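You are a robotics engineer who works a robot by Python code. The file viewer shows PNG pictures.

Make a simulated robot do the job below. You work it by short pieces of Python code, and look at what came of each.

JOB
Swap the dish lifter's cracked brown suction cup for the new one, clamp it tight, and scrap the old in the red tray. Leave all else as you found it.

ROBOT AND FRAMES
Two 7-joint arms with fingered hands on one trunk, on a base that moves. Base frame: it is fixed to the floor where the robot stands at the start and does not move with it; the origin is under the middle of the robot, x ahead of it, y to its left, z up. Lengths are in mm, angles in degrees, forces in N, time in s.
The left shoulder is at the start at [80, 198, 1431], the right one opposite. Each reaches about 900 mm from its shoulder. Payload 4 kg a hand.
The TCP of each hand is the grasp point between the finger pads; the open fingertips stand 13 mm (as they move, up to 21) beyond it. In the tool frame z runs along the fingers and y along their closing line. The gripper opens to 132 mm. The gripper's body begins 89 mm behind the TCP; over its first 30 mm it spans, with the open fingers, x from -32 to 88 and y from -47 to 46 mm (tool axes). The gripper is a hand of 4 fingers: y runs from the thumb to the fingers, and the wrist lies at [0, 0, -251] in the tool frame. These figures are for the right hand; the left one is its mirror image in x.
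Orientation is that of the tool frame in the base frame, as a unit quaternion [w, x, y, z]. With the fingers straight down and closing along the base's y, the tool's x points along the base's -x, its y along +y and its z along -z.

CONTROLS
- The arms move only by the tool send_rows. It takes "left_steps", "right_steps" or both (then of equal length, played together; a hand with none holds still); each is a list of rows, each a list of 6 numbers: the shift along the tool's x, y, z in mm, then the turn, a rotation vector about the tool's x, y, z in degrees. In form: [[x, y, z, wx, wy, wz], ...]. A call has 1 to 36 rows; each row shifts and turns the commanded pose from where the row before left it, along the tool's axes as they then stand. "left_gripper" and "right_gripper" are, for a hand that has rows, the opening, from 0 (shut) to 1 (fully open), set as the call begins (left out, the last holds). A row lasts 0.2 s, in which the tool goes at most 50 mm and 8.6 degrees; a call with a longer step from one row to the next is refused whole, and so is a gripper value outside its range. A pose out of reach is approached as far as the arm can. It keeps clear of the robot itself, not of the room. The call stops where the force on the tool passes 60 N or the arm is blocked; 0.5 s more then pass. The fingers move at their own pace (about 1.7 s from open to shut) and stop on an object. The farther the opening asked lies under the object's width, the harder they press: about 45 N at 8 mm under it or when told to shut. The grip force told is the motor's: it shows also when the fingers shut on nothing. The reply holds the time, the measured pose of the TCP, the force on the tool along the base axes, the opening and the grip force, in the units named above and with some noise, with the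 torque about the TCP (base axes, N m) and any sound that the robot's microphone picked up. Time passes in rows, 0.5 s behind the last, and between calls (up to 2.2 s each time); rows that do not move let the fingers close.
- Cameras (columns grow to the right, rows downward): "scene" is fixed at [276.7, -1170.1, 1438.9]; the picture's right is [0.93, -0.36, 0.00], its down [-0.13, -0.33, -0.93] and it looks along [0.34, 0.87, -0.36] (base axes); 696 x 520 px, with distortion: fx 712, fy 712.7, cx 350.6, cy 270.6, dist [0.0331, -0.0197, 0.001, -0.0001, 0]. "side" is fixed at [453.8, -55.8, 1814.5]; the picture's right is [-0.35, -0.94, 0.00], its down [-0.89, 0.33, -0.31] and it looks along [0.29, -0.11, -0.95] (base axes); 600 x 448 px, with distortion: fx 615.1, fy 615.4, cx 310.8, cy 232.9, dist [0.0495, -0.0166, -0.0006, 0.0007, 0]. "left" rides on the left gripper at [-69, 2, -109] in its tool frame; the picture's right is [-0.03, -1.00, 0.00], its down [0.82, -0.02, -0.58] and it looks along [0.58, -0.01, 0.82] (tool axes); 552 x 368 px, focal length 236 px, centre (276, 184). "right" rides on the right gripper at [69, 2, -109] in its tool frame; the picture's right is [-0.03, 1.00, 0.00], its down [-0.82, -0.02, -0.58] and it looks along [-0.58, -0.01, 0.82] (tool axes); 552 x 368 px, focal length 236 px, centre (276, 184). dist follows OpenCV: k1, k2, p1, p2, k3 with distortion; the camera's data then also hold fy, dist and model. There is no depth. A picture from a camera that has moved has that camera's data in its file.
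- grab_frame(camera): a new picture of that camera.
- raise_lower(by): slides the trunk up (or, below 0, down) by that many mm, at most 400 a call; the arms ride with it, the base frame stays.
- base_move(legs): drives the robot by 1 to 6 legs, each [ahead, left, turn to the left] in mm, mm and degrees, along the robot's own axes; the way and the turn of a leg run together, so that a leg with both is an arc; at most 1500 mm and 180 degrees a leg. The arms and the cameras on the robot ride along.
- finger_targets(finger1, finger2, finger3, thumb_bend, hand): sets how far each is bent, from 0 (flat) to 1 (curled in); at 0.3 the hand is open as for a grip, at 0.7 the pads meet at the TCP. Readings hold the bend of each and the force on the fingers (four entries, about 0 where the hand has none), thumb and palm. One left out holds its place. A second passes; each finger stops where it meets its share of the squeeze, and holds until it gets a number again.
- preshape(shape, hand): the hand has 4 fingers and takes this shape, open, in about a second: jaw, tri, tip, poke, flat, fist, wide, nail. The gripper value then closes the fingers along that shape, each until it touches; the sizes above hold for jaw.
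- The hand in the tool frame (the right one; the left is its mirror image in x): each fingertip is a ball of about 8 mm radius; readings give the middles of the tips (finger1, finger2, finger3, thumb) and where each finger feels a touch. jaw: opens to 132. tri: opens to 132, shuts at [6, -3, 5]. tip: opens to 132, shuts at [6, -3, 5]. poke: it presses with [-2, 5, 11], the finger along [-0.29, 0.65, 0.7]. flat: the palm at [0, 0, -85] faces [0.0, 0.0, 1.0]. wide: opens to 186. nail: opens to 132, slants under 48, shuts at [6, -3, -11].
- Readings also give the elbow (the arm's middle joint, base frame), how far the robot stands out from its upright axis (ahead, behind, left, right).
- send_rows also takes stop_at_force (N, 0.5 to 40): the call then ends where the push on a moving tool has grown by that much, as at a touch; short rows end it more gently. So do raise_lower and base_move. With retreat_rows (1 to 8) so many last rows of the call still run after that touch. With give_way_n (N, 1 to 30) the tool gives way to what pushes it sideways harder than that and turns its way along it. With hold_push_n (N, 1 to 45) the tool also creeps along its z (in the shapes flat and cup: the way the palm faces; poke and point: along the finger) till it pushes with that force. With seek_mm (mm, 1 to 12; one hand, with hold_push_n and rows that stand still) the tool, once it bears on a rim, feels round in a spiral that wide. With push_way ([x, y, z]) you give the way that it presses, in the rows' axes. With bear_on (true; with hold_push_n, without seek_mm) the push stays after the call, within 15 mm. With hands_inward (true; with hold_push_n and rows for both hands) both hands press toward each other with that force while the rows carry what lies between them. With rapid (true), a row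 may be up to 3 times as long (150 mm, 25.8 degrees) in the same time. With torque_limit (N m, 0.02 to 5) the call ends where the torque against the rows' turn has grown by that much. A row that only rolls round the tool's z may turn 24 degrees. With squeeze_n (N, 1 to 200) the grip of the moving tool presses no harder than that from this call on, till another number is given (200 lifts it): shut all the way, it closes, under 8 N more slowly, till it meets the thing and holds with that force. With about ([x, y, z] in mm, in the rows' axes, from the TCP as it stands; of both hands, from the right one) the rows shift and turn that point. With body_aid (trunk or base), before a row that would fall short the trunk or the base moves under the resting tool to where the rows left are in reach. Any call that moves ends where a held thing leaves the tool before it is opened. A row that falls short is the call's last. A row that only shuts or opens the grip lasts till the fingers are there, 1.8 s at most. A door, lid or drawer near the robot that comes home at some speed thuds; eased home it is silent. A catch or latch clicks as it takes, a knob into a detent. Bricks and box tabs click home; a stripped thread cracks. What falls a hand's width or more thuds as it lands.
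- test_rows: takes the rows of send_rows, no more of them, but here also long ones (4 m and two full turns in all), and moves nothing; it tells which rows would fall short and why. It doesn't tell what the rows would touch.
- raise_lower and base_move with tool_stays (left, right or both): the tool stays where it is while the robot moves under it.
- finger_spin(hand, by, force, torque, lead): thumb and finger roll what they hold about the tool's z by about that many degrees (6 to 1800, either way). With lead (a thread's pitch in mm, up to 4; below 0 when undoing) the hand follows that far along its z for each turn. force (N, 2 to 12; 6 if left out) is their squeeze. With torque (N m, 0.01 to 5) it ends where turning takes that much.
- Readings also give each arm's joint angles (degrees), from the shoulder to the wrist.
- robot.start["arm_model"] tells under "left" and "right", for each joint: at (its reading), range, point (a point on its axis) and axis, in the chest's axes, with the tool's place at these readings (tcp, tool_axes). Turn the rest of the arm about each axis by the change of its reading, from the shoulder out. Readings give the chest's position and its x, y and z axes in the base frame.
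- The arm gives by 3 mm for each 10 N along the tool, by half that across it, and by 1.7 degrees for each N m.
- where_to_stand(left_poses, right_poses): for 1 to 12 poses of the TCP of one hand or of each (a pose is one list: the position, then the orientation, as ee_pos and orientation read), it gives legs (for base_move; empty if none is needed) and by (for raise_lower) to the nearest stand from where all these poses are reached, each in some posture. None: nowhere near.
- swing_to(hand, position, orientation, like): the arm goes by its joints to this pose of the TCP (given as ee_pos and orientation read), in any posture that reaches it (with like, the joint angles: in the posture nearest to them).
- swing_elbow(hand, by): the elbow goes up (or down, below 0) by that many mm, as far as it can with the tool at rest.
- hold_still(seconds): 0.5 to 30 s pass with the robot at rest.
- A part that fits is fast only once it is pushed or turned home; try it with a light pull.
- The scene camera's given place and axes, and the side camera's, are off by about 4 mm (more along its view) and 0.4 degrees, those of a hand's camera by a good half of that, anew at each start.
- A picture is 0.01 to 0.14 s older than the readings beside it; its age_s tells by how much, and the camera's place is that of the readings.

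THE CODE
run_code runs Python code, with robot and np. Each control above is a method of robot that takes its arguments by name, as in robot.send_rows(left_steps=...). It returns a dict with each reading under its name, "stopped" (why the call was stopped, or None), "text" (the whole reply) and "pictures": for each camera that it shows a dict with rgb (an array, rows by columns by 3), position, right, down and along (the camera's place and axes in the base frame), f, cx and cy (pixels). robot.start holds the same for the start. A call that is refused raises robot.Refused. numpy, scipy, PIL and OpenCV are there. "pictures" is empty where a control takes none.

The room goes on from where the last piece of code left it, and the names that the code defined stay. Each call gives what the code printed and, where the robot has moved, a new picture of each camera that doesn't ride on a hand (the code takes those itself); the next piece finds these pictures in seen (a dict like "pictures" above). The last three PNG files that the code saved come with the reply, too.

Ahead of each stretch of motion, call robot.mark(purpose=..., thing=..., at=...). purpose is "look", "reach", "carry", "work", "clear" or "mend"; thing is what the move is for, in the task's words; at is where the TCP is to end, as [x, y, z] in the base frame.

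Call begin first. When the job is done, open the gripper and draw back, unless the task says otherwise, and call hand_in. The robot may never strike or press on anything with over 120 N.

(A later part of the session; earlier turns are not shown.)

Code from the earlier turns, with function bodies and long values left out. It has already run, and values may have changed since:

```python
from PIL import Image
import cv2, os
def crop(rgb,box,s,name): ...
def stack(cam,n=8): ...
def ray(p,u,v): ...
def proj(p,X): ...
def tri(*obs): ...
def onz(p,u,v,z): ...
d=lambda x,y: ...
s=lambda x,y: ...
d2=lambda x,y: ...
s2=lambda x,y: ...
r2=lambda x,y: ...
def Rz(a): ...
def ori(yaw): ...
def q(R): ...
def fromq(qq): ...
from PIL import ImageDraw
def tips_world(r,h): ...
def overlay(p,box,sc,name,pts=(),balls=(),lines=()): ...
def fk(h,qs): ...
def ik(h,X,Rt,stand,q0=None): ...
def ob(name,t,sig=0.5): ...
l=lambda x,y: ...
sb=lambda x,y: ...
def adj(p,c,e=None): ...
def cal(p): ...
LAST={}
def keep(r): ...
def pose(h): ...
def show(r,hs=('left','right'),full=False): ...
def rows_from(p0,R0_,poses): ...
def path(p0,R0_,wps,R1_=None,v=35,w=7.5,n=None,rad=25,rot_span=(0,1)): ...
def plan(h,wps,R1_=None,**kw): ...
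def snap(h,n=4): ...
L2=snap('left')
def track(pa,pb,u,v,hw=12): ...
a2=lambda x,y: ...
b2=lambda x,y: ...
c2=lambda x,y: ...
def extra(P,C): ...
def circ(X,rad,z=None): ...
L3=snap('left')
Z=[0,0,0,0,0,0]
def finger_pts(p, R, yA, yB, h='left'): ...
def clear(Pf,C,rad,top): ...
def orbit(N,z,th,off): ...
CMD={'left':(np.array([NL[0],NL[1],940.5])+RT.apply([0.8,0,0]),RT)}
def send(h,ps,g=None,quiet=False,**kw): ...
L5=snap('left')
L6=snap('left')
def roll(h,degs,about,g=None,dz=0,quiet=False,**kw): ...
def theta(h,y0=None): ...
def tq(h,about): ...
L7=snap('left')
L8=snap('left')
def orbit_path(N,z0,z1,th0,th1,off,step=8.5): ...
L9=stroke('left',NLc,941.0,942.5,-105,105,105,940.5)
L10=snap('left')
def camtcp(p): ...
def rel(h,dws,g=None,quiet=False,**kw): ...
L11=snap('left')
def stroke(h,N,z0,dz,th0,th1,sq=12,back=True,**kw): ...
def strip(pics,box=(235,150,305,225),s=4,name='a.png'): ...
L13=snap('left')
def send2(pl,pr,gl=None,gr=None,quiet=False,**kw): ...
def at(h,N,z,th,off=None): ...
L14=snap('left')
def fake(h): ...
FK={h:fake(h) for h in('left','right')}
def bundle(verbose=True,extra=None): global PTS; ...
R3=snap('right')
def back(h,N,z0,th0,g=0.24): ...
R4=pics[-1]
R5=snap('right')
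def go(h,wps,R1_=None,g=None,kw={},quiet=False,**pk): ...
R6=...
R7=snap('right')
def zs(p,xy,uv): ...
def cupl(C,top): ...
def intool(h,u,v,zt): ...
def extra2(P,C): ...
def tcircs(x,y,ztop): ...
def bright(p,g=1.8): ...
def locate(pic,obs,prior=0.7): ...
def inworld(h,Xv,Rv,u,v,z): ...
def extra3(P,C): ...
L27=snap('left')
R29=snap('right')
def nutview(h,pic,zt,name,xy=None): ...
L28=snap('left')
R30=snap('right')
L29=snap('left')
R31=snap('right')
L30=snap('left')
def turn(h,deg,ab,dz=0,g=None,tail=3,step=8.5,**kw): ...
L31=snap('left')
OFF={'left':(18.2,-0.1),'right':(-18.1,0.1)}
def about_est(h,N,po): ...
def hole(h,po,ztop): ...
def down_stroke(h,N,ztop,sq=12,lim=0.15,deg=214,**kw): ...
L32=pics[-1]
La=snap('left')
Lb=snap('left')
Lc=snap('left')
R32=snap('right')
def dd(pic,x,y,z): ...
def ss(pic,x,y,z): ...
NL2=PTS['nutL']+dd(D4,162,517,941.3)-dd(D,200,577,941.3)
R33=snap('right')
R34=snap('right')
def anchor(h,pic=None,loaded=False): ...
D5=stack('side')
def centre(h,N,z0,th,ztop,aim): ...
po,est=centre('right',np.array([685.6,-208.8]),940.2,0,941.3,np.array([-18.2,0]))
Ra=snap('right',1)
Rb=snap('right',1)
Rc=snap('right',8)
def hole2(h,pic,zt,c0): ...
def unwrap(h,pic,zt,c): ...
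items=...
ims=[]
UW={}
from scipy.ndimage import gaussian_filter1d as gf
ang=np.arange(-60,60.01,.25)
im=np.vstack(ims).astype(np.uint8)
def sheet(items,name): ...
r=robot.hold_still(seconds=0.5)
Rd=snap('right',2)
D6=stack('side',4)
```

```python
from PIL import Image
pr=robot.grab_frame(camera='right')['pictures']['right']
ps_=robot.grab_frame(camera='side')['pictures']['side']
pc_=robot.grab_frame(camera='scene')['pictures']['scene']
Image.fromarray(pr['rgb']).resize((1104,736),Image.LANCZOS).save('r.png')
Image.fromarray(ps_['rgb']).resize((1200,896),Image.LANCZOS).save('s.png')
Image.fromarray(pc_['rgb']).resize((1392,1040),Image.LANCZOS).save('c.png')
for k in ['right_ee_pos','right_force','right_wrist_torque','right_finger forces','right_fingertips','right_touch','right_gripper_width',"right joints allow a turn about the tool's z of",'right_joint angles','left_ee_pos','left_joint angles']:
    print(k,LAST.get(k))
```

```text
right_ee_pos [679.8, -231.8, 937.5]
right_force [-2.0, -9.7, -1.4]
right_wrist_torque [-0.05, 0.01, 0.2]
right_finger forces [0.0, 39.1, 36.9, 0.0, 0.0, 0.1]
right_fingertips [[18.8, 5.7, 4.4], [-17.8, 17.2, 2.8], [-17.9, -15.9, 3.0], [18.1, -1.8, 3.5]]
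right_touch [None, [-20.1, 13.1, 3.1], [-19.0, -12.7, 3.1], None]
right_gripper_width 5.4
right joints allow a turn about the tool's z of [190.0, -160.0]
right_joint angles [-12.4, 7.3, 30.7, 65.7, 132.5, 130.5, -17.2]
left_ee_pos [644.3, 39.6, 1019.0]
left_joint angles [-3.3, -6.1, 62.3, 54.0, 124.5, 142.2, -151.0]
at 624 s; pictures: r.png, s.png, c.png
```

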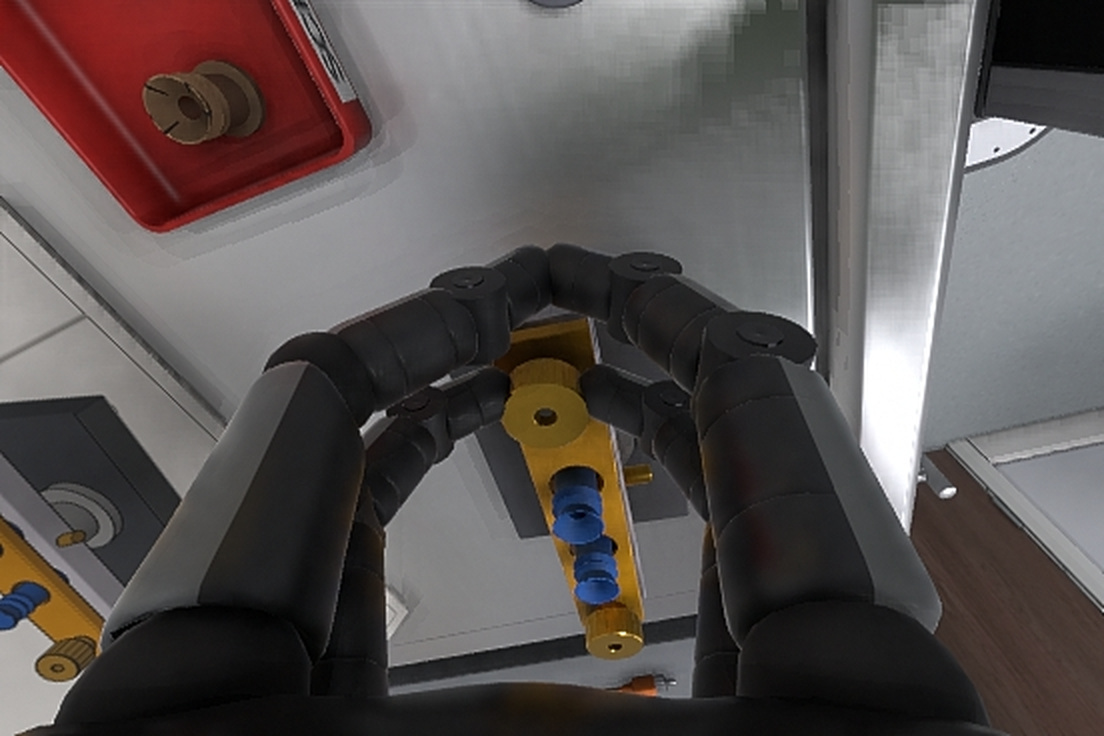

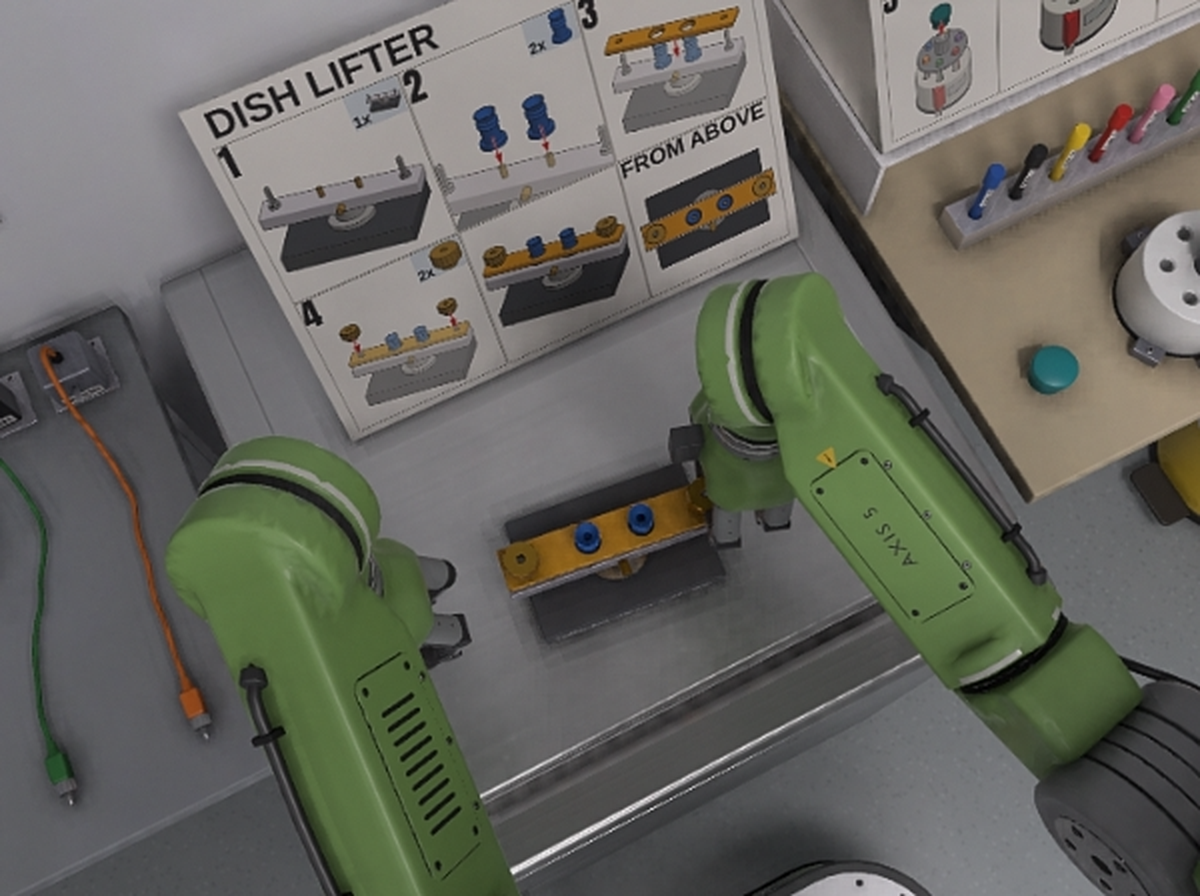

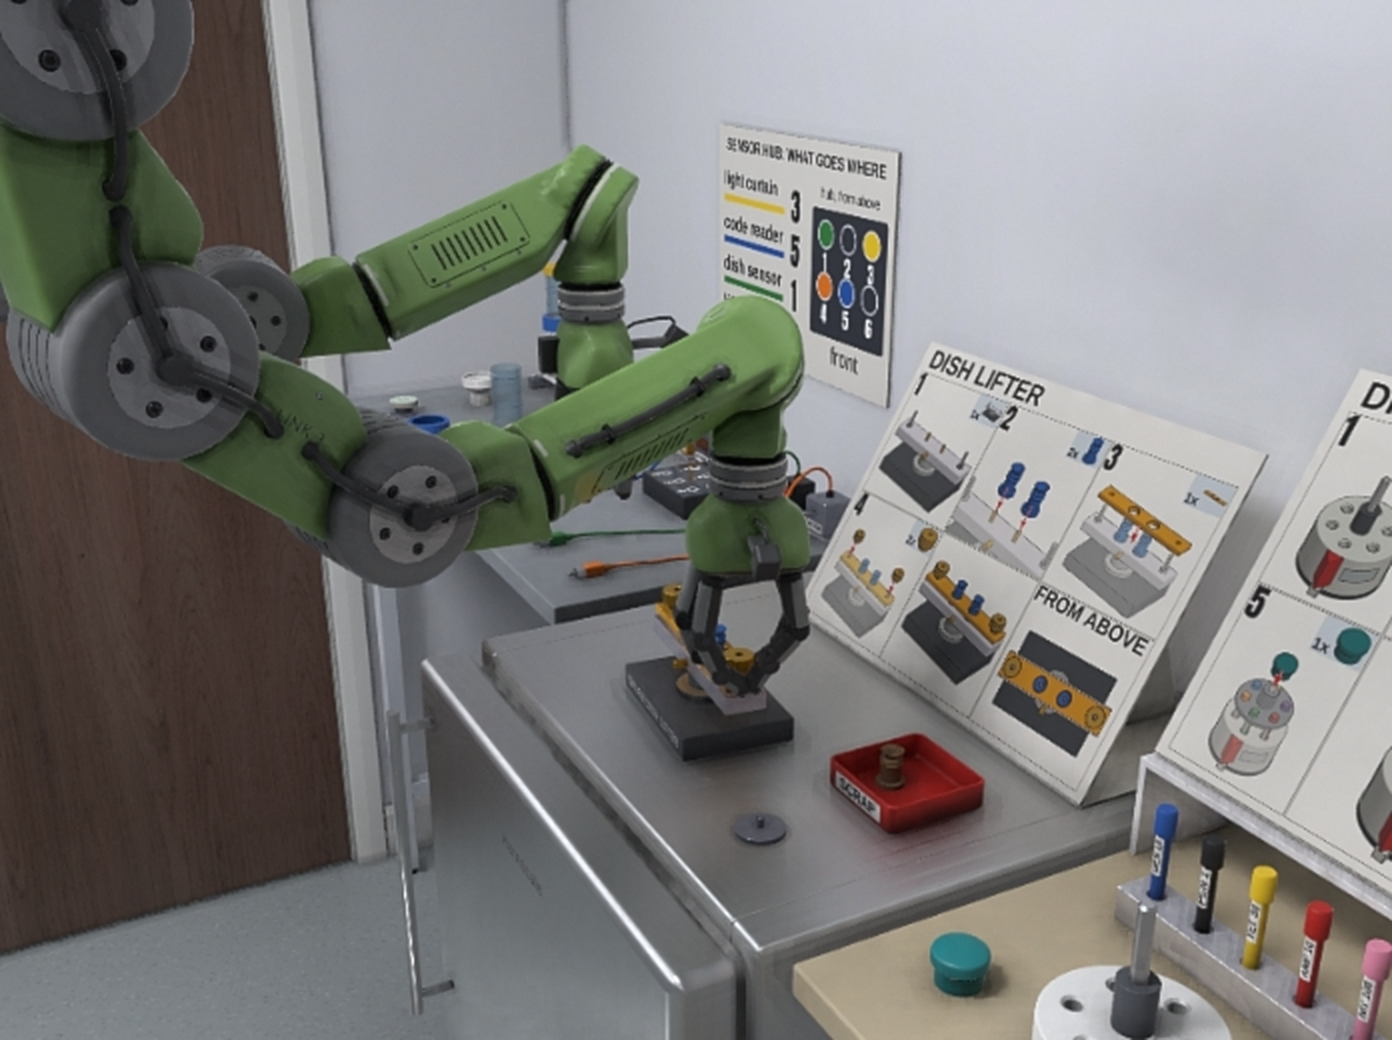

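```python
h='right'
po0=snap('right',3); s0=stack('side')
X=anchor(h,po0,loaded=True)
R=CMD[h][1]
NR_=np.array([685.6,-208.8])
Pn,Rn=at(h,NR_,X[2],theta(h)-15,off=(-22,0))
robot.mark(purpose='work',thing='right thumb nut of the clamp bar',at=[float(v) for v in Pn])
d=turn(h,15,(-21.5,0),step=3,tail=4,torque_limit=0.15)
print(d, LAST['right_wrist_torque'], LAST['right_fingertips'])
po1=snap('right',3); s1=stack('side')
print(type(s0))
```

```text
t 625.7 ab [-21.5   0. ] F [-2.2, -10.2, 0.0] mean [-2.33, -10.19, -0.54] Tz 0.29 z 936.9 th -11.8 -> -26.4 [0.0, 40.3, 39.3, 0.0] [None, [-19.8, 13.1, 2.7], [-19.2, -12.5, 3.0], None] []
14.631904526262758 [-0.02, 0.0, 0.24] [[18.8, 5.7, 4.4], [-18.0, 16.4, 3.3], [-17.9, -15.9, 3.0], [18.1, -1.8, 3.5]]
<class 'dict'>
at 626 s; pictures: scene, side
```

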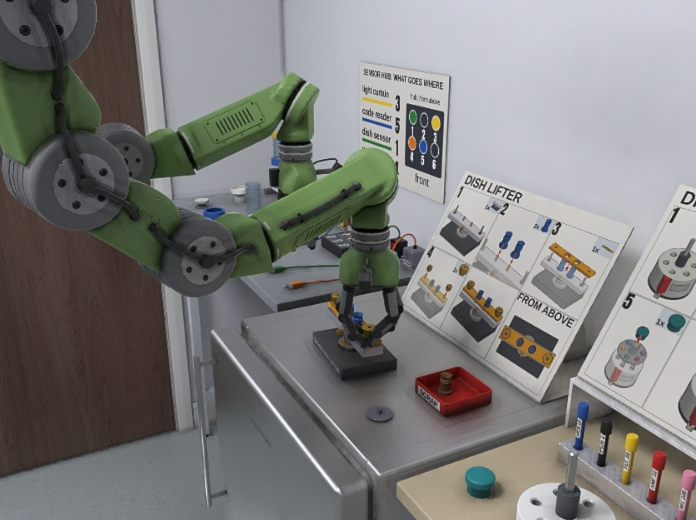

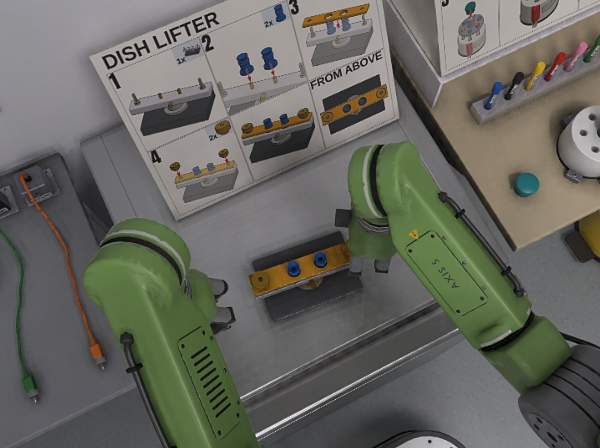

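```python
a=Image.fromarray(po0['rgb'].astype(np.uint8)).crop((226,150,336,260)).resize((660,660),Image.BICUBIC)
b=Image.fromarray(po1['rgb'].astype(np.uint8)).crop((226,150,336,260)).resize((660,660),Image.BICUBIC)
im=Image.new('RGB',(1320,660)); im.paste(a,(0,0)); im.paste(b,(660,0)); im.save('r.png')
a=Image.fromarray(s0['rgb'].astype(np.uint8)).crop((230,215,380,330)).resize((750,575),Image.BICUBIC)
b=Image.fromarray(s1['rgb'].astype(np.uint8)).crop((230,215,380,330)).resize((750,575),Image.BICUBIC)
im=Image.new('RGB',(1500,575)); im.paste(a,(0,0)); im.paste(b,(750,0)); im.save('s.png')
g0=s0['rgb'].astype(np.float32).mean(2)[255:320,240:300]; g1=s1['rgb'].astype(np.float32).mean(2)[255:320,240:300]
print(cv2.phaseCorrelate(g0,g1,cv2.createHanningWindow(g0.shape[::-1],cv2.CV_32F)))
```

```text
((-0.07035485825637267, -0.051577875962166786), 0.9961453477541605)
at 626 s; pictures: r.png, s.png
```

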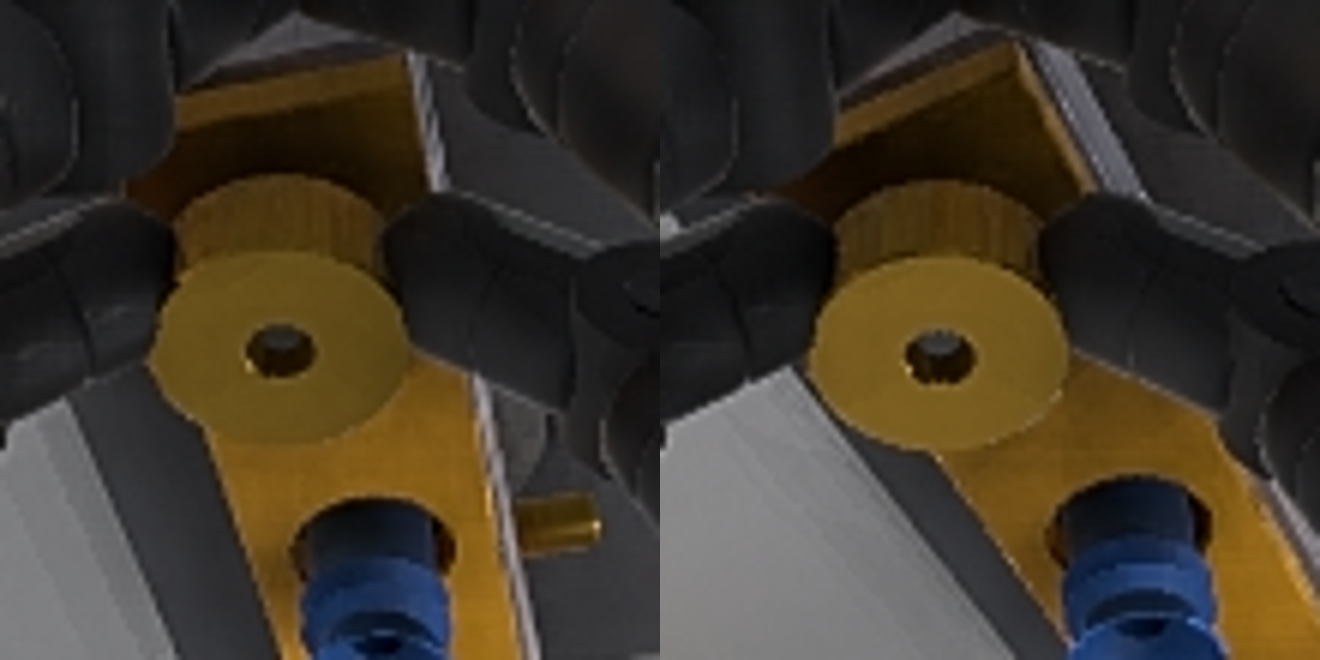

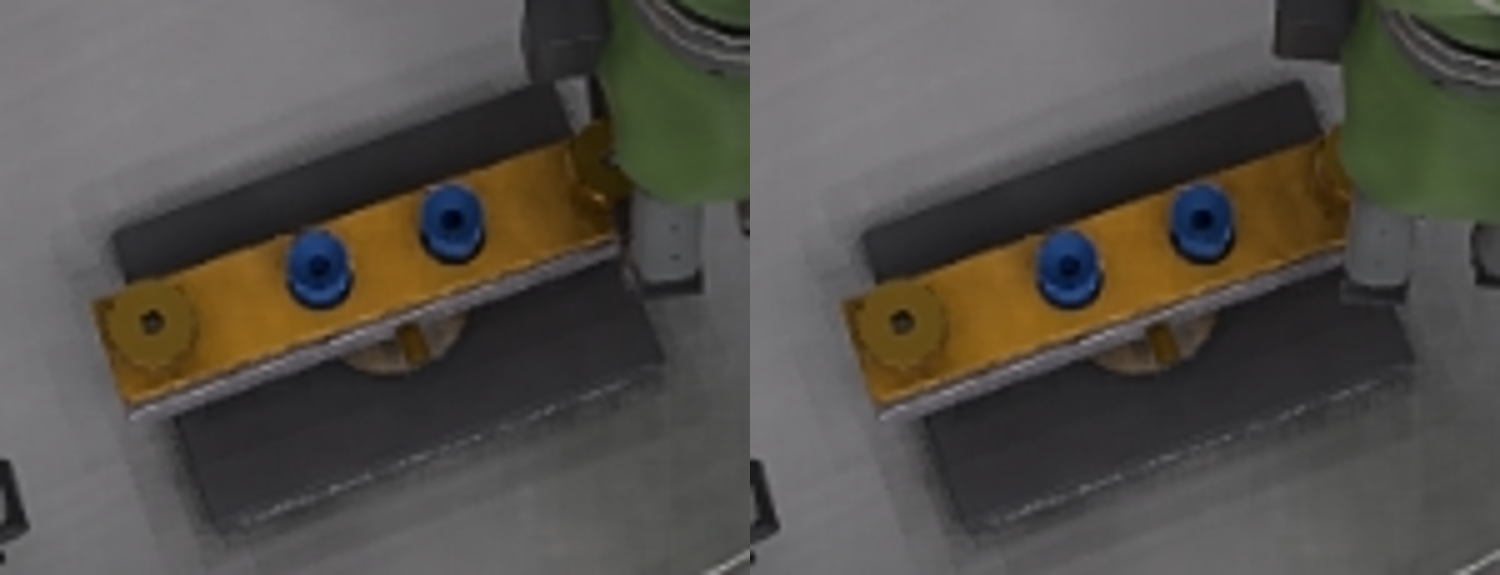

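```python
cf=cal(FK['right'])
def unwrap(pic,c,z0,z1,rad=13.0):
    t=np.radians(np.arange(-75,75.1,0.25)); zs=np.linspace(z0,z1,24)
    T,ZZ=np.meshgrid(t,zs)
    P=np.stack([c[0]+rad*np.cos(T),c[1]+rad*np.sin(T),ZZ],-1).reshape(-1,3)
    uv=proj(cf,P)-.5
    g=pic['rgb'].astype(np.float32)[...,0]
    return cv2.remap(g,uv[:,0].astype(np.float32).reshape(T.shape),uv[:,1].astype(np.float32).reshape(T.shape),cv2.INTER_CUBIC)
def topv(pic,c,zt):
    xs=np.arange(-14,14.01,.05); Xg,Yg=np.meshgrid(xs,xs)
    P=np.stack([c[0]+Xg,c[1]+Yg,np.full_like(Xg,zt)],-1).reshape(-1,3); uv=proj(cf,P)-.5
    g=pic['rgb'].astype(np.float32)[...,0]
    return cv2.remap(g,uv[:,0].astype(np.float32).reshape(Xg.shape),uv[:,1].astype(np.float32).reshape(Xg.shape),cv2.INTER_CUBIC)
zt=937.4-941.3
po1b=snap('right',12)
c0=hole2('right',po0,zt,(-22,0)); c1=hole2('right',po1b,zt,(-22,0)); print(c0,c1)
u0=unwrap(po0,c0,zt+1.5,zt+11); u1=unwrap(po1b,c1,zt+1.5,zt+11)
def nrm(u):
    v=u-cv2.GaussianBlur(u,(0,0),sigmaX=25,sigmaY=3); return np.clip(128+v*10,0,255).astype(np.uint8)
im=np.vstack([cv2.resize(nrm(u0),(1200,120)),cv2.resize(nrm(u1),(1200,120))])
t0=topv(po0,c0,zt); t1=topv(po1b,c1,zt)
f=lambda t: np.clip(128+(t-np.median(t))*10,0,255).astype(np.uint8)
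tt=cv2.resize(np.hstack([f(t0),f(t1)]),(1200,600))
Image.fromarray(np.vstack([im,tt])).save('r.png')
p0=nrm(u0).astype(float).mean(0)-128; p1=nrm(u1).astype(float).mean(0)-128
sl=slice(130,470)
cc=[(s*0.25,np.corrcoef(p0[sl],np.roll(p1,-s)[sl])[0,1]) for s in range(-90,91,3)]
print([(a,round(b,2)) for a,b in cc])
```

```text
[-21.95  -0.  ] [-23.15  -0.  ]
[(-22.5, np.float64(-0.26)), (-21.75, np.float64(-0.31)), (-21.0, np.float64(-0.37)), (-20.25, np.float64(-0.42)), (-19.5, np.float64(-0.47)), (-18.75, np.float64(-0.5)), (-18.0, np.float64(-0.51)), (-17.25, np.float64(-0.49)), (-16.5, np.float64(-0.45)), (-15.75, np.float64(-0.4)), (-15.0, np.float64(-0.34)), (-14.25, np.float64(-0.3)), (-13.5, np.float64(-0.27)), (-12.75, np.float64(-0.26)), (-12.0, np.float64(-0.25)), (-11.25, np.float64(-0.24)), (-10.5, np.float64(-0.21)), (-9.75, np.float64(-0.16)), (-9.0, np.float64(-0.07)), (-8.25, np.float64(0.05)), (-7.5, np.float64(0.21)), (-6.75, np.float64(0.38)), (-6.0, np.float64(0.55)), (-5.25, np.float64(0.68)), (-4.5, np.float64(0.76)), (-3.75, np.float64(0.77)), (-3.0, np.float64(0.74)), (-2.25, np.float64(0.66)), (-1.5, np.float64(0.56)), (-0.75, np.float64(0.44)), (0.0, np.float64(0.33)), (0.75, np.float64(0.23)), (1.5, np.float64(0.19)), (2.25, np.float64(0.19)), (3.0, np.float64(0.25)), (3.75, np.float64(0.32)), (4.5, np.float64(0.36)), (5.25, np.float64(0.36)), (6.0, np.float64(0.3)), (6.75, np.float64(0.18)), (7.5, np.float64(0.03)), (8.25, np.float64(-0.11)), (9.0, np.float64(-0.24)), (9.75, np.float64(-0.33)), (10.5, np.float64(-0.4)), (11.25, np.float64(-0.44)), (12.0, np.float64(-0.45)), (12.75, np.float64(-0.43)), (13.5, np.float64(-0.37)), (14.25, np.float64(-0.28)), (15.0, np.float64(-0.17)), (15.75, np.float64(-0.08)), (16.5, np.float64(-0.01)), (17.25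, np.float64(0.01)), (18.0, np.float64(0.0)), (18.75, np.float64(-0.04)), (19.5, np.float64(-0.08)), (20.25, np.float64(-0.11)), (21.0, np.float64(-0.11)), (21.75, np.float64(-0.09)), (22.5, np.float64(-0.04))]
at 626 s; pictures: r.png
```

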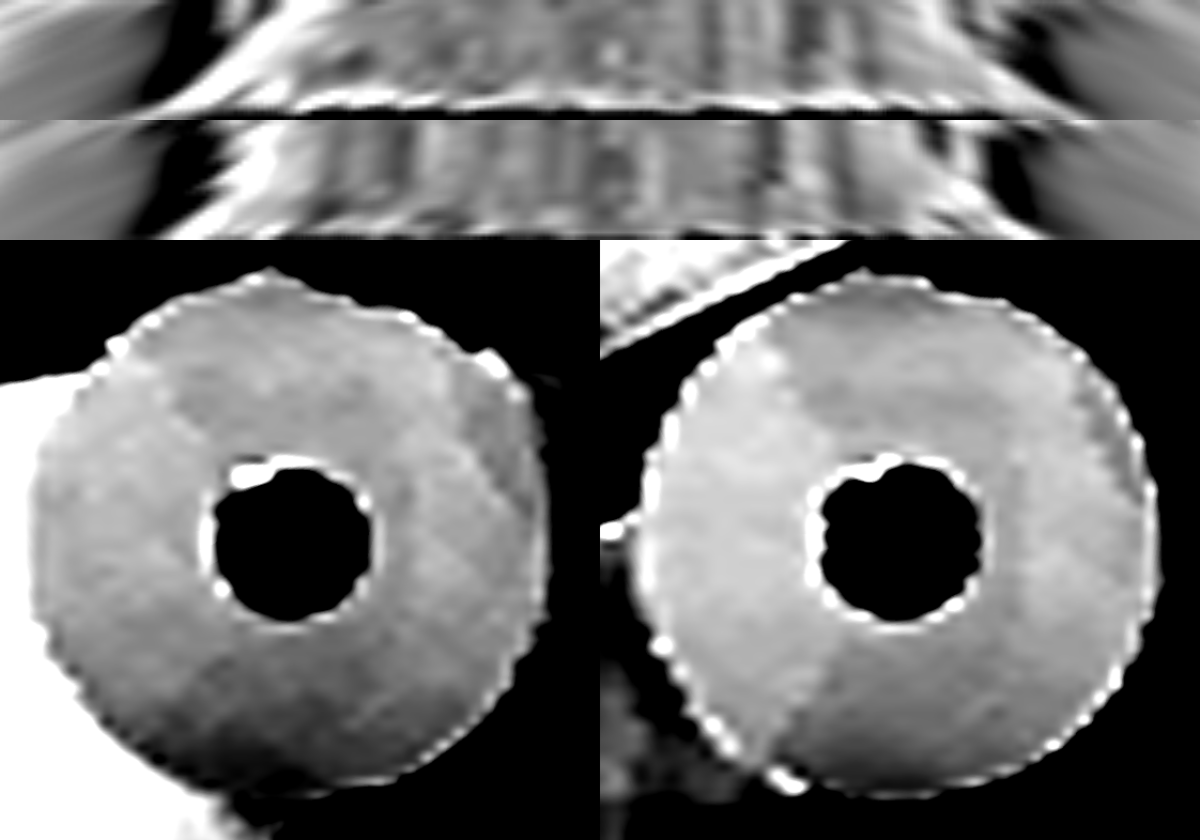

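```python
anchor('right',loaded=True); anchor('left')
pR,RR=CMD['right']
pr_=[CMD['right']]*4+path(pR,RR,[pR+[0,0,55],[640,-320,1015]],RR,rad=30,n=12)
PL,RL=at('left',NL2,958,8)
pl_=path(*CMD['left'],[PL+[0,0,22],PL],RL,rad=20,n=18,w=8)
robot.mark(purpose='reach',thing='left thumb nut of the clamp bar',at=[float(v) for v in PL])
r=send2(pl_,pr_,gl=0.26,gr=0.3,squeeze_n=200)
po=snap('left',6); X=anchor('left',po); R=CMD['left'][1]
ab=R.inv().apply(np.r_[NL2[:2],X[2]]-X)[:2]; hv=hole('left',po,941.3)
print(X,theta('left'),ab,hv)
Image.fromarray(po['rgb'].astype(np.uint8)).resize((1104,736),Image.LANCZOS).save('l.png')
```

```text
stopped: None
  time_s: 630.0
  left_ee_pos: [682.7, -44.3, 958.0]
  left_orientation: [0.002, 0.757, -0.654, 0.0]
  left_force: [-0.1, 0.1, -0.2]
  left_wrist_torque: [0.0, -0.01, 0.01]
  left_gripper_width: 34.3
  left_finger_force: 0.0
  left_finger forces: [0.0, 0.0, 0.1, 0.0, 0.0, 0.1]
  left_fingertips: [[-17.4, 25.7, 5.0], [17.3, 26.0, 5.0], [17.8, -25.7, 4.8], [-17.4, -25.1, 5.3]]
  left_joint angles: [-13.5, 14.4, 26.1, 64.4, 131.5, 132.5, -33.2]
  right_ee_pos: [639.8, -316.9, 1016.6]
  right_orientation: [0.0, -0.527, 0.85, 0.002]
  right_force: [0.7, -0.7, 0.0]
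  right_wrist_torque: [0.02, -0.05, -0.02]
  right_gripper_width: 38.8
  right_finger_force: 0.0
  right_finger forces: [0.1, 0.0, 0.1, 0.0, 0.0, 0.1]
  right_fingertips: [[18.3, 27.8, 4.8], [-18.1, 27.4, 5.4], [-17.9, -28.3, 5.5], [17.3, -28.3, 4.7]]
  right_joint angles: [-2.2, -13.5, 57.9, 70.1, 116.2, 152.6, -28.8]
  left joints allow a turn about the tool's z of: [150.0, -210.0]
  right joints allow a turn about the tool's z of: [210.0, -160.0]
[682.45 -44.34 957.1 ] 7.95035601777613 [20.54  0.26] [21.   0.3]
at 630 s; pictures: scene, side, l.png
```

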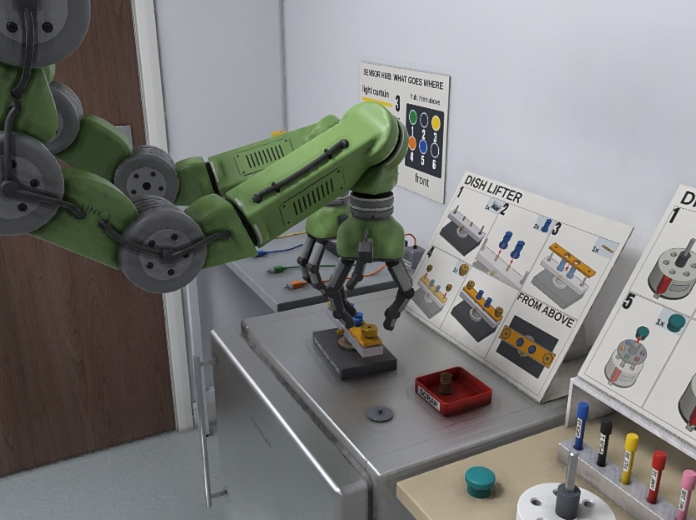

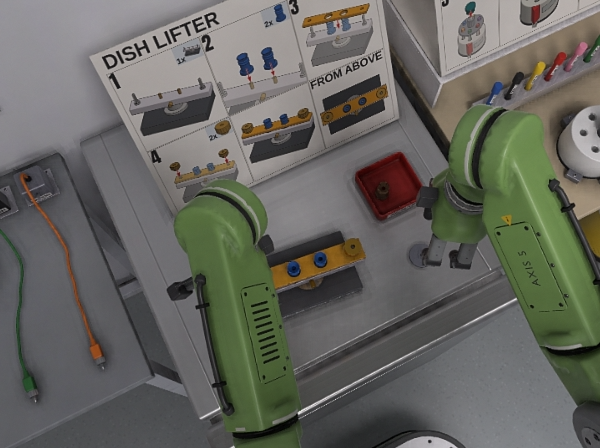

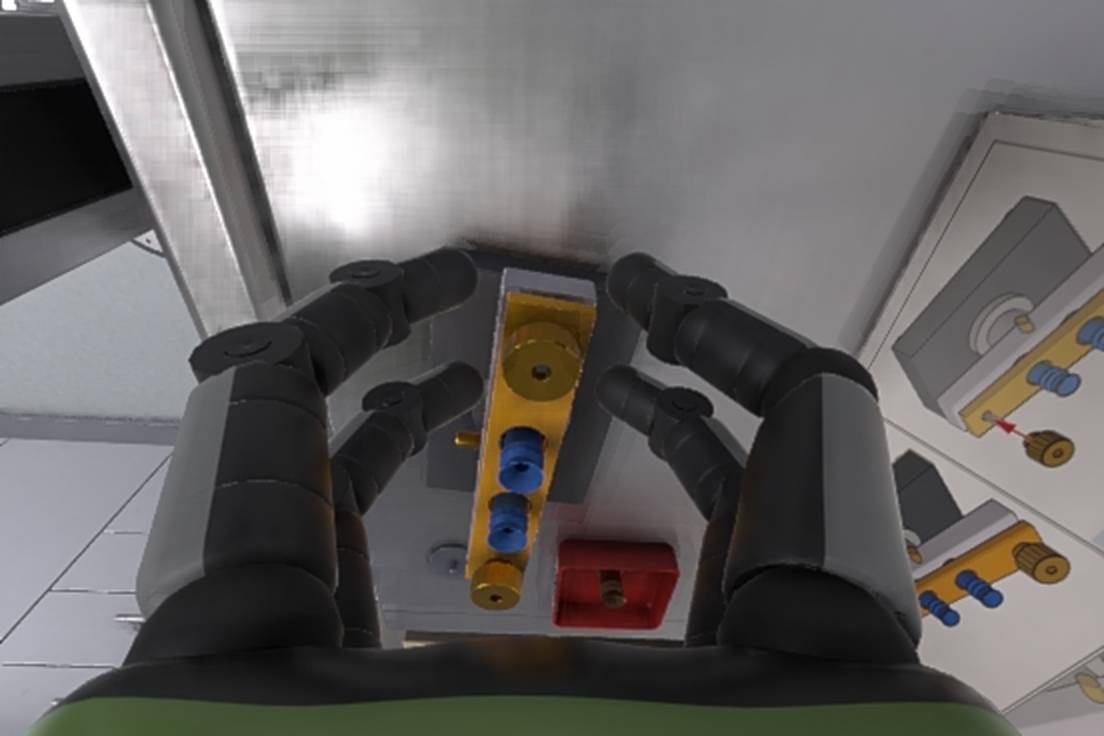

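```python
h='left'
X,R=CMD[h]
e=R.apply([20.8-17.9,0.3,0]); tgt=X+e; tgt[2]=939.0
robot.mark(purpose='reach',thing='left thumb nut of the clamp bar',at=[float(v) for v in tgt])
r=send(h,[(X+e*.5+[0,0,-3],R),(X+e*.9+[0,0,-9],R),(X+e+[0,0,-15],R),(tgt,R)],quiet=True)
print(r['stopped'],LAST['left_force'])
po=snap('left',6); X=anchor('left',po); R=CMD['left'][1]
ab=R.inv().apply(np.r_[NL2[:2],X[2]]-X)[:2]; hv=hole('left',po,941.3)
print(X,theta('left'),ab,hv,hole2('left',po,X[2]-941.3,(18,0)))
nutview('left',po,X[2]-941.3,'l.png')
```

```text
None [0.3, 0.5, -0.2]
[683.17 -47.86 938.33] 7.95035601777613 [16.95  0.44] [17.8  0.1] [17.75 -0.  ]
at 631 s; pictures: scene, side, l.png
```

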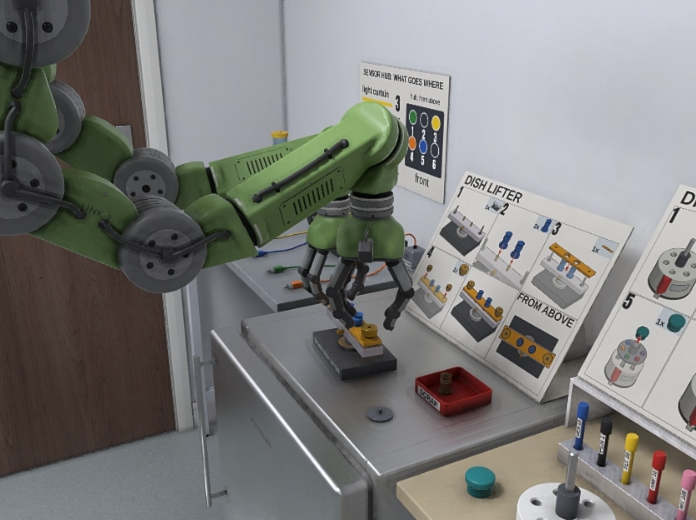

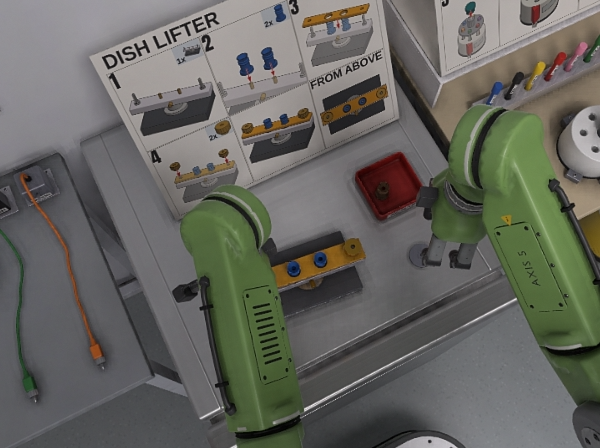

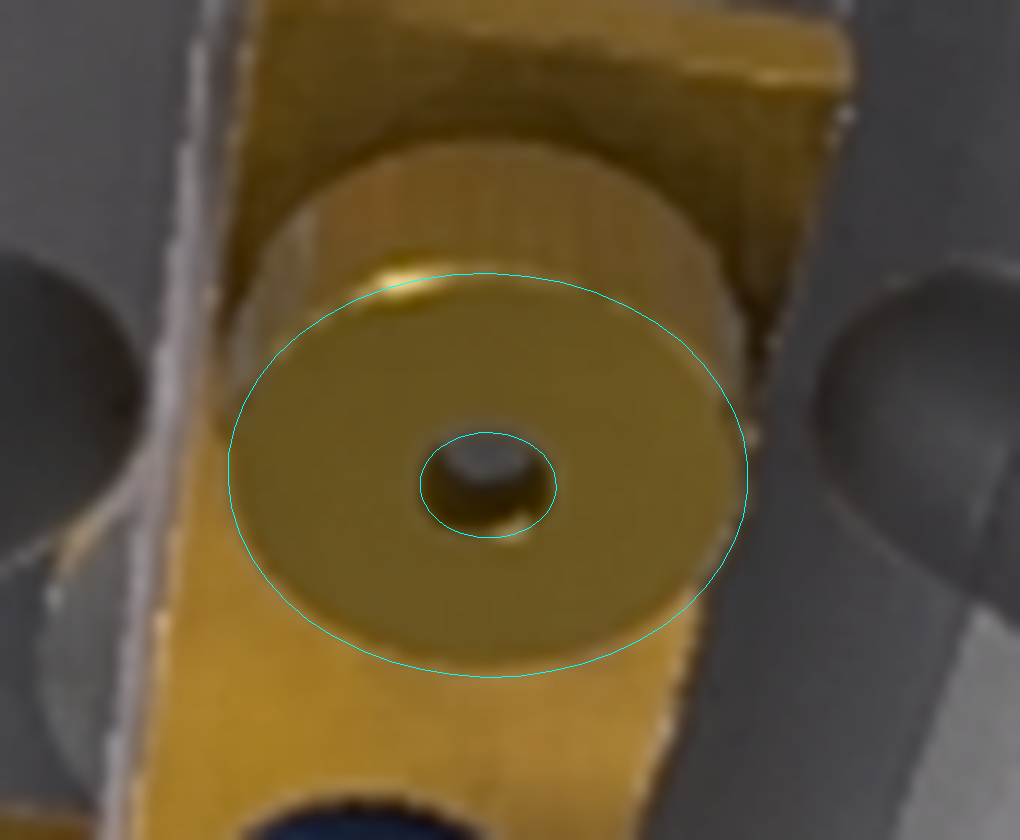

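```python
h='left'
Pn,Rn=at(h,NL2,938.5,theta(h)-16)
robot.mark(purpose='work',thing='left thumb nut of the clamp bar',at=[float(v) for v in Pn])
r=keep(robot.send_rows(left_steps=[Z]*2,left_gripper=0,squeeze_n=38))
print(r['stopped'],LAST['left_force'],LAST['left_finger forces'],LAST['left_fingertips'],LAST.get('left_touch'),tq(h,[18,0,0]))
pa=snap('left',8); X=anchor(h,pa); ca=hole2(h,pa,X[2]-941.3,(18,0)); print(X,ca)
F=np.array(LAST['left_force'])
if np.linalg.norm(F[:2])<8:
    d=turn(h,16,(float(np.clip(ca[0],16,20)),0),step=3,tail=4,torque_limit=0.3)
    pb=snap('left',8); X=anchor(h,pb); cb=hole2(h,pb,X[2]-941.3,(18,0)); print(d,X,cb,LAST['left_wrist_torque'])
    a=Image.fromarray(pa['rgb'].astype(np.uint8)).crop((216,150,326,260)).resize((660,660),Image.BICUBIC)
    b=Image.fromarray(pb['rgb'].astype(np.uint8)).crop((216,150,326,260)).resize((660,660),Image.BICUBIC)
    im=Image.new('RGB',(1320,660)); im.paste(a,(0,0)); im.paste(b,(660,0)); im.save('l.png')
```

```text
None [0.8, 0.9, -3.1] [0.1, 32.8, 33.5, 0.0, 0.1, 0.0] [[-17.5, 6.6, 3.1], [18.4, 17.2, 3.8], [17.3, -16.6, 4.2], [-18.1, -1.5, 3.3]] [None, [17.8, 13.2, 3.8], [18.1, -12.4, 3.3], None] [-0.01 -0.02 -0.03]
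[683.38 -47.8  938.  ] [18.2 -0. ]
t 637.4 ab [18.2  0. ] F [1.2, 1.6, -1.3] mean [1.42, 2.15, -0.63] Tz 0.26 z 938.6 th 7.9 -> -7.5 [0.1, 34.2, 35.6, 0.0] [None, [18.4, 12.6, 4.1], [19.5, -12.2, 4.1], None] []
15.40785851604403 [688.41 -47.89 937.84] [18.05  0.3 ] [0.03, -0.01, 0.28]
at 637 s; pictures: scene, side, l.png
```

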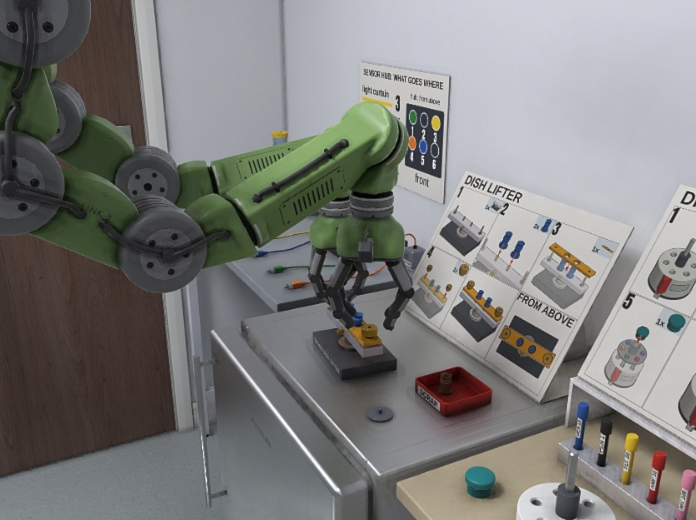

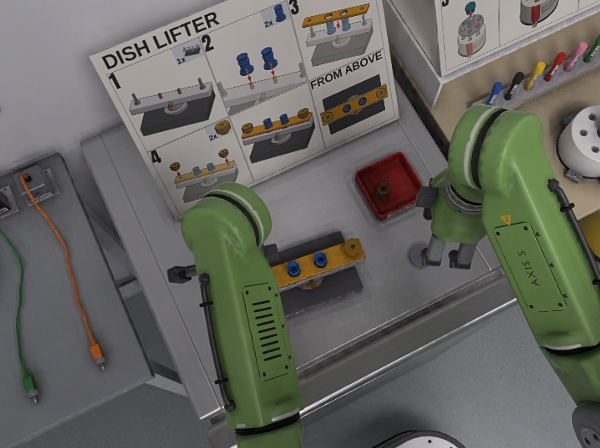

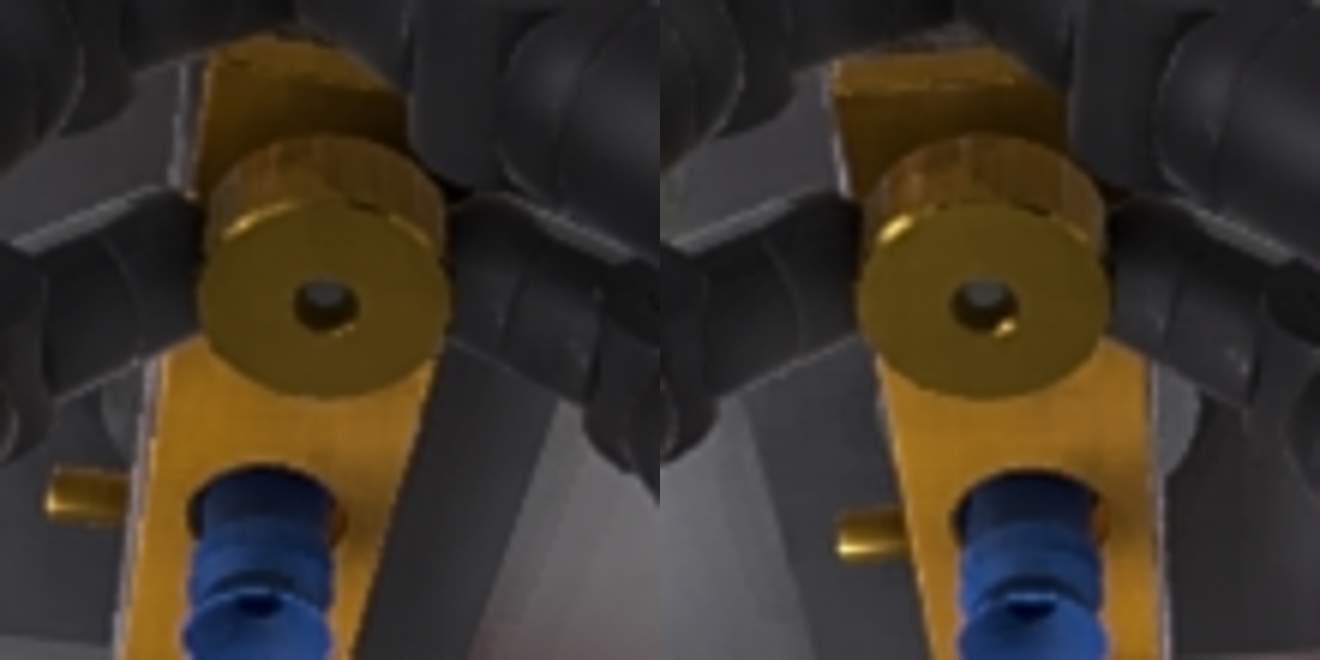

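```python
cf=cal(FK['left'])
def unwrapL(pic,c,z0,z1,rad=13.0):
    t=np.radians(180+np.arange(-75,75.1,0.25)); zs=np.linspace(z0,z1,24)
    T,ZZ=np.meshgrid(t,zs)
    P=np.stack([c[0]+rad*np.cos(T),c[1]+rad*np.sin(T),ZZ],-1).reshape(-1,3)
    uv=proj(cf,P)-.5
    g=pic['rgb'].astype(np.float32)[...,0]
    return cv2.remap(g,uv[:,0].astype(np.float32).reshape(T.shape),uv[:,1].astype(np.float32).reshape(T.shape),cv2.INTER_CUBIC)
zt=938-941.3
pb2=snap('left',16)
u0=unwrapL(pa,ca,zt+2,zt+11); u1=unwrapL(pb2,cb,zt+2,zt+11)
im=np.vstack([cv2.resize(nrm(u0),(1200,160)),cv2.resize(nrm(u1),(1200,160))])
Image.fromarray(im).save('l.png')
p0=nrm(u0).astype(float).mean(0)-128; p1=nrm(u1).astype(float).mean(0)-128
sl=slice(130,470)
print([(s*0.25,float(round(np.corrcoef(p0[sl],np.roll(p1,-s)[sl])[0,1],2))) for s in range(-90,91,4)])
```

```text
[(-22.5, 0.15), (-21.5, -0.02), (-20.5, -0.17), (-19.5, -0.28), (-18.5, -0.35), (-17.5, -0.39), (-16.5, -0.41), (-15.5, -0.41), (-14.5, -0.4), (-13.5, -0.36), (-12.5, -0.31), (-11.5, -0.21), (-10.5, -0.08), (-9.5, 0.09), (-8.5, 0.3), (-7.5, 0.51), (-6.5, 0.69), (-5.5, 0.79), (-4.5, 0.78), (-3.5, 0.66), (-2.5, 0.47), (-1.5, 0.25), (-0.5, 0.06), (0.5, -0.07), (1.5, -0.15), (2.5, -0.17), (3.5, -0.19), (4.5, -0.21), (5.5, -0.27), (6.5, -0.34), (7.5, -0.41), (8.5, -0.46), (9.5, -0.45), (10.5, -0.36), (11.5, -0.18), (12.5, 0.06), (13.5, 0.3), (14.5, 0.46), (15.5, 0.51), (16.5, 0.46), (17.5, 0.33), (18.5, 0.17), (19.5, 0.01), (20.5, -0.1), (21.5, -0.16), (22.5, -0.16)]
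at 637 s; pictures: l.png
```

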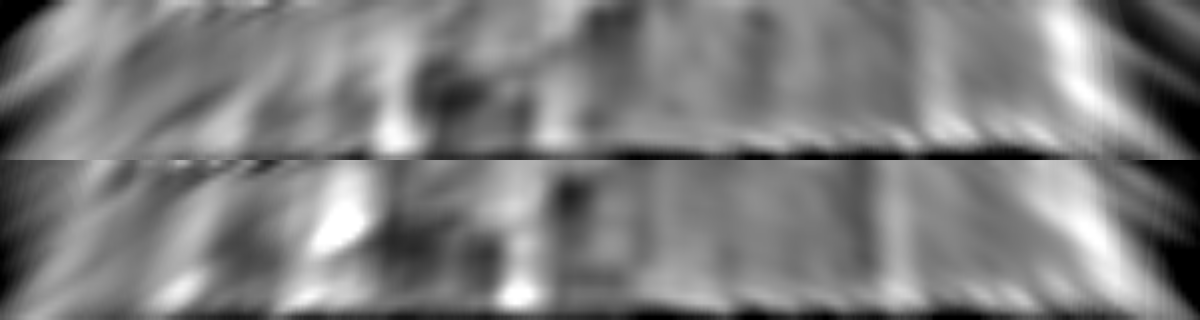

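```python
h='left'
anchor(h,loaded=True); p,R=CMD[h]
end=[630,40,1030]
robot.mark(purpose='clear',thing='left thumb nut of the clamp bar',at=end)
ps=[CMD[h]]*4+path(p,R,[p+[0,0,55],end],R,rad=30,n=11)
print(robot.test_rows(left_steps=rows_from(p,R,ps))['text'][:200])
r=send(h,ps,g=0.4,squeeze_n=200)
s2=stack('side',8); c2=stack('scene',8)
Image.fromarray(s2['rgb'].astype(np.uint8)).crop((200,130,470,340)).resize((1350,1050),Image.BICUBIC).save('s.png')
Image.fromarray(c2['rgb'].astype(np.uint8)).crop((290,270,510,440)).resize((1320,1020),Image.BICUBIC).save('c.png')
pl=snap('left',6); Image.fromarray(pl['rgb'].astype(np.uint8)).resize((1104,736),Image.LANCZOS).save('l.png')
```

```text
every row is in reach
left fingertips at the last pose, as now bent (base frame): [[626.0, 60.0, 1026.0], [611.0, 25.0, 1027.0], [645.0, 21.0, 1027.0], [635.0, 58.0, 1027.0]]
stopped: None
  time_s: 641.5
  left_ee_pos: [631.2, 40.8, 1030.9]
  left_orientation: [0.001, -0.658, 0.753, -0.001]
  left_force: [0.9, 0.6, -0.6]
  left_wrist_torque: [-0.01, -0.01, -0.01]
  left_gripper_width: 52.4
  left_finger_force: 0.1
  left_finger forces: [0.0, 0.0, 0.0, 0.0, 0.0, 0.0]
  left_fingertips: [[-18.3, 34.6, 5.2], [18.3, 35.1, 5.0], [17.8, -35.3, 4.6], [-18.8, -34.5, 6.7]]
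  left_joint angles: [-3.1, -6.3, 57.1, 63.8, 116.5, 152.0, -74.5]
  left joints allow a turn about the tool's z of: [110.0, -250.0]
at 642 s; pictures: scene, side, s.png, c.png, l.png
```

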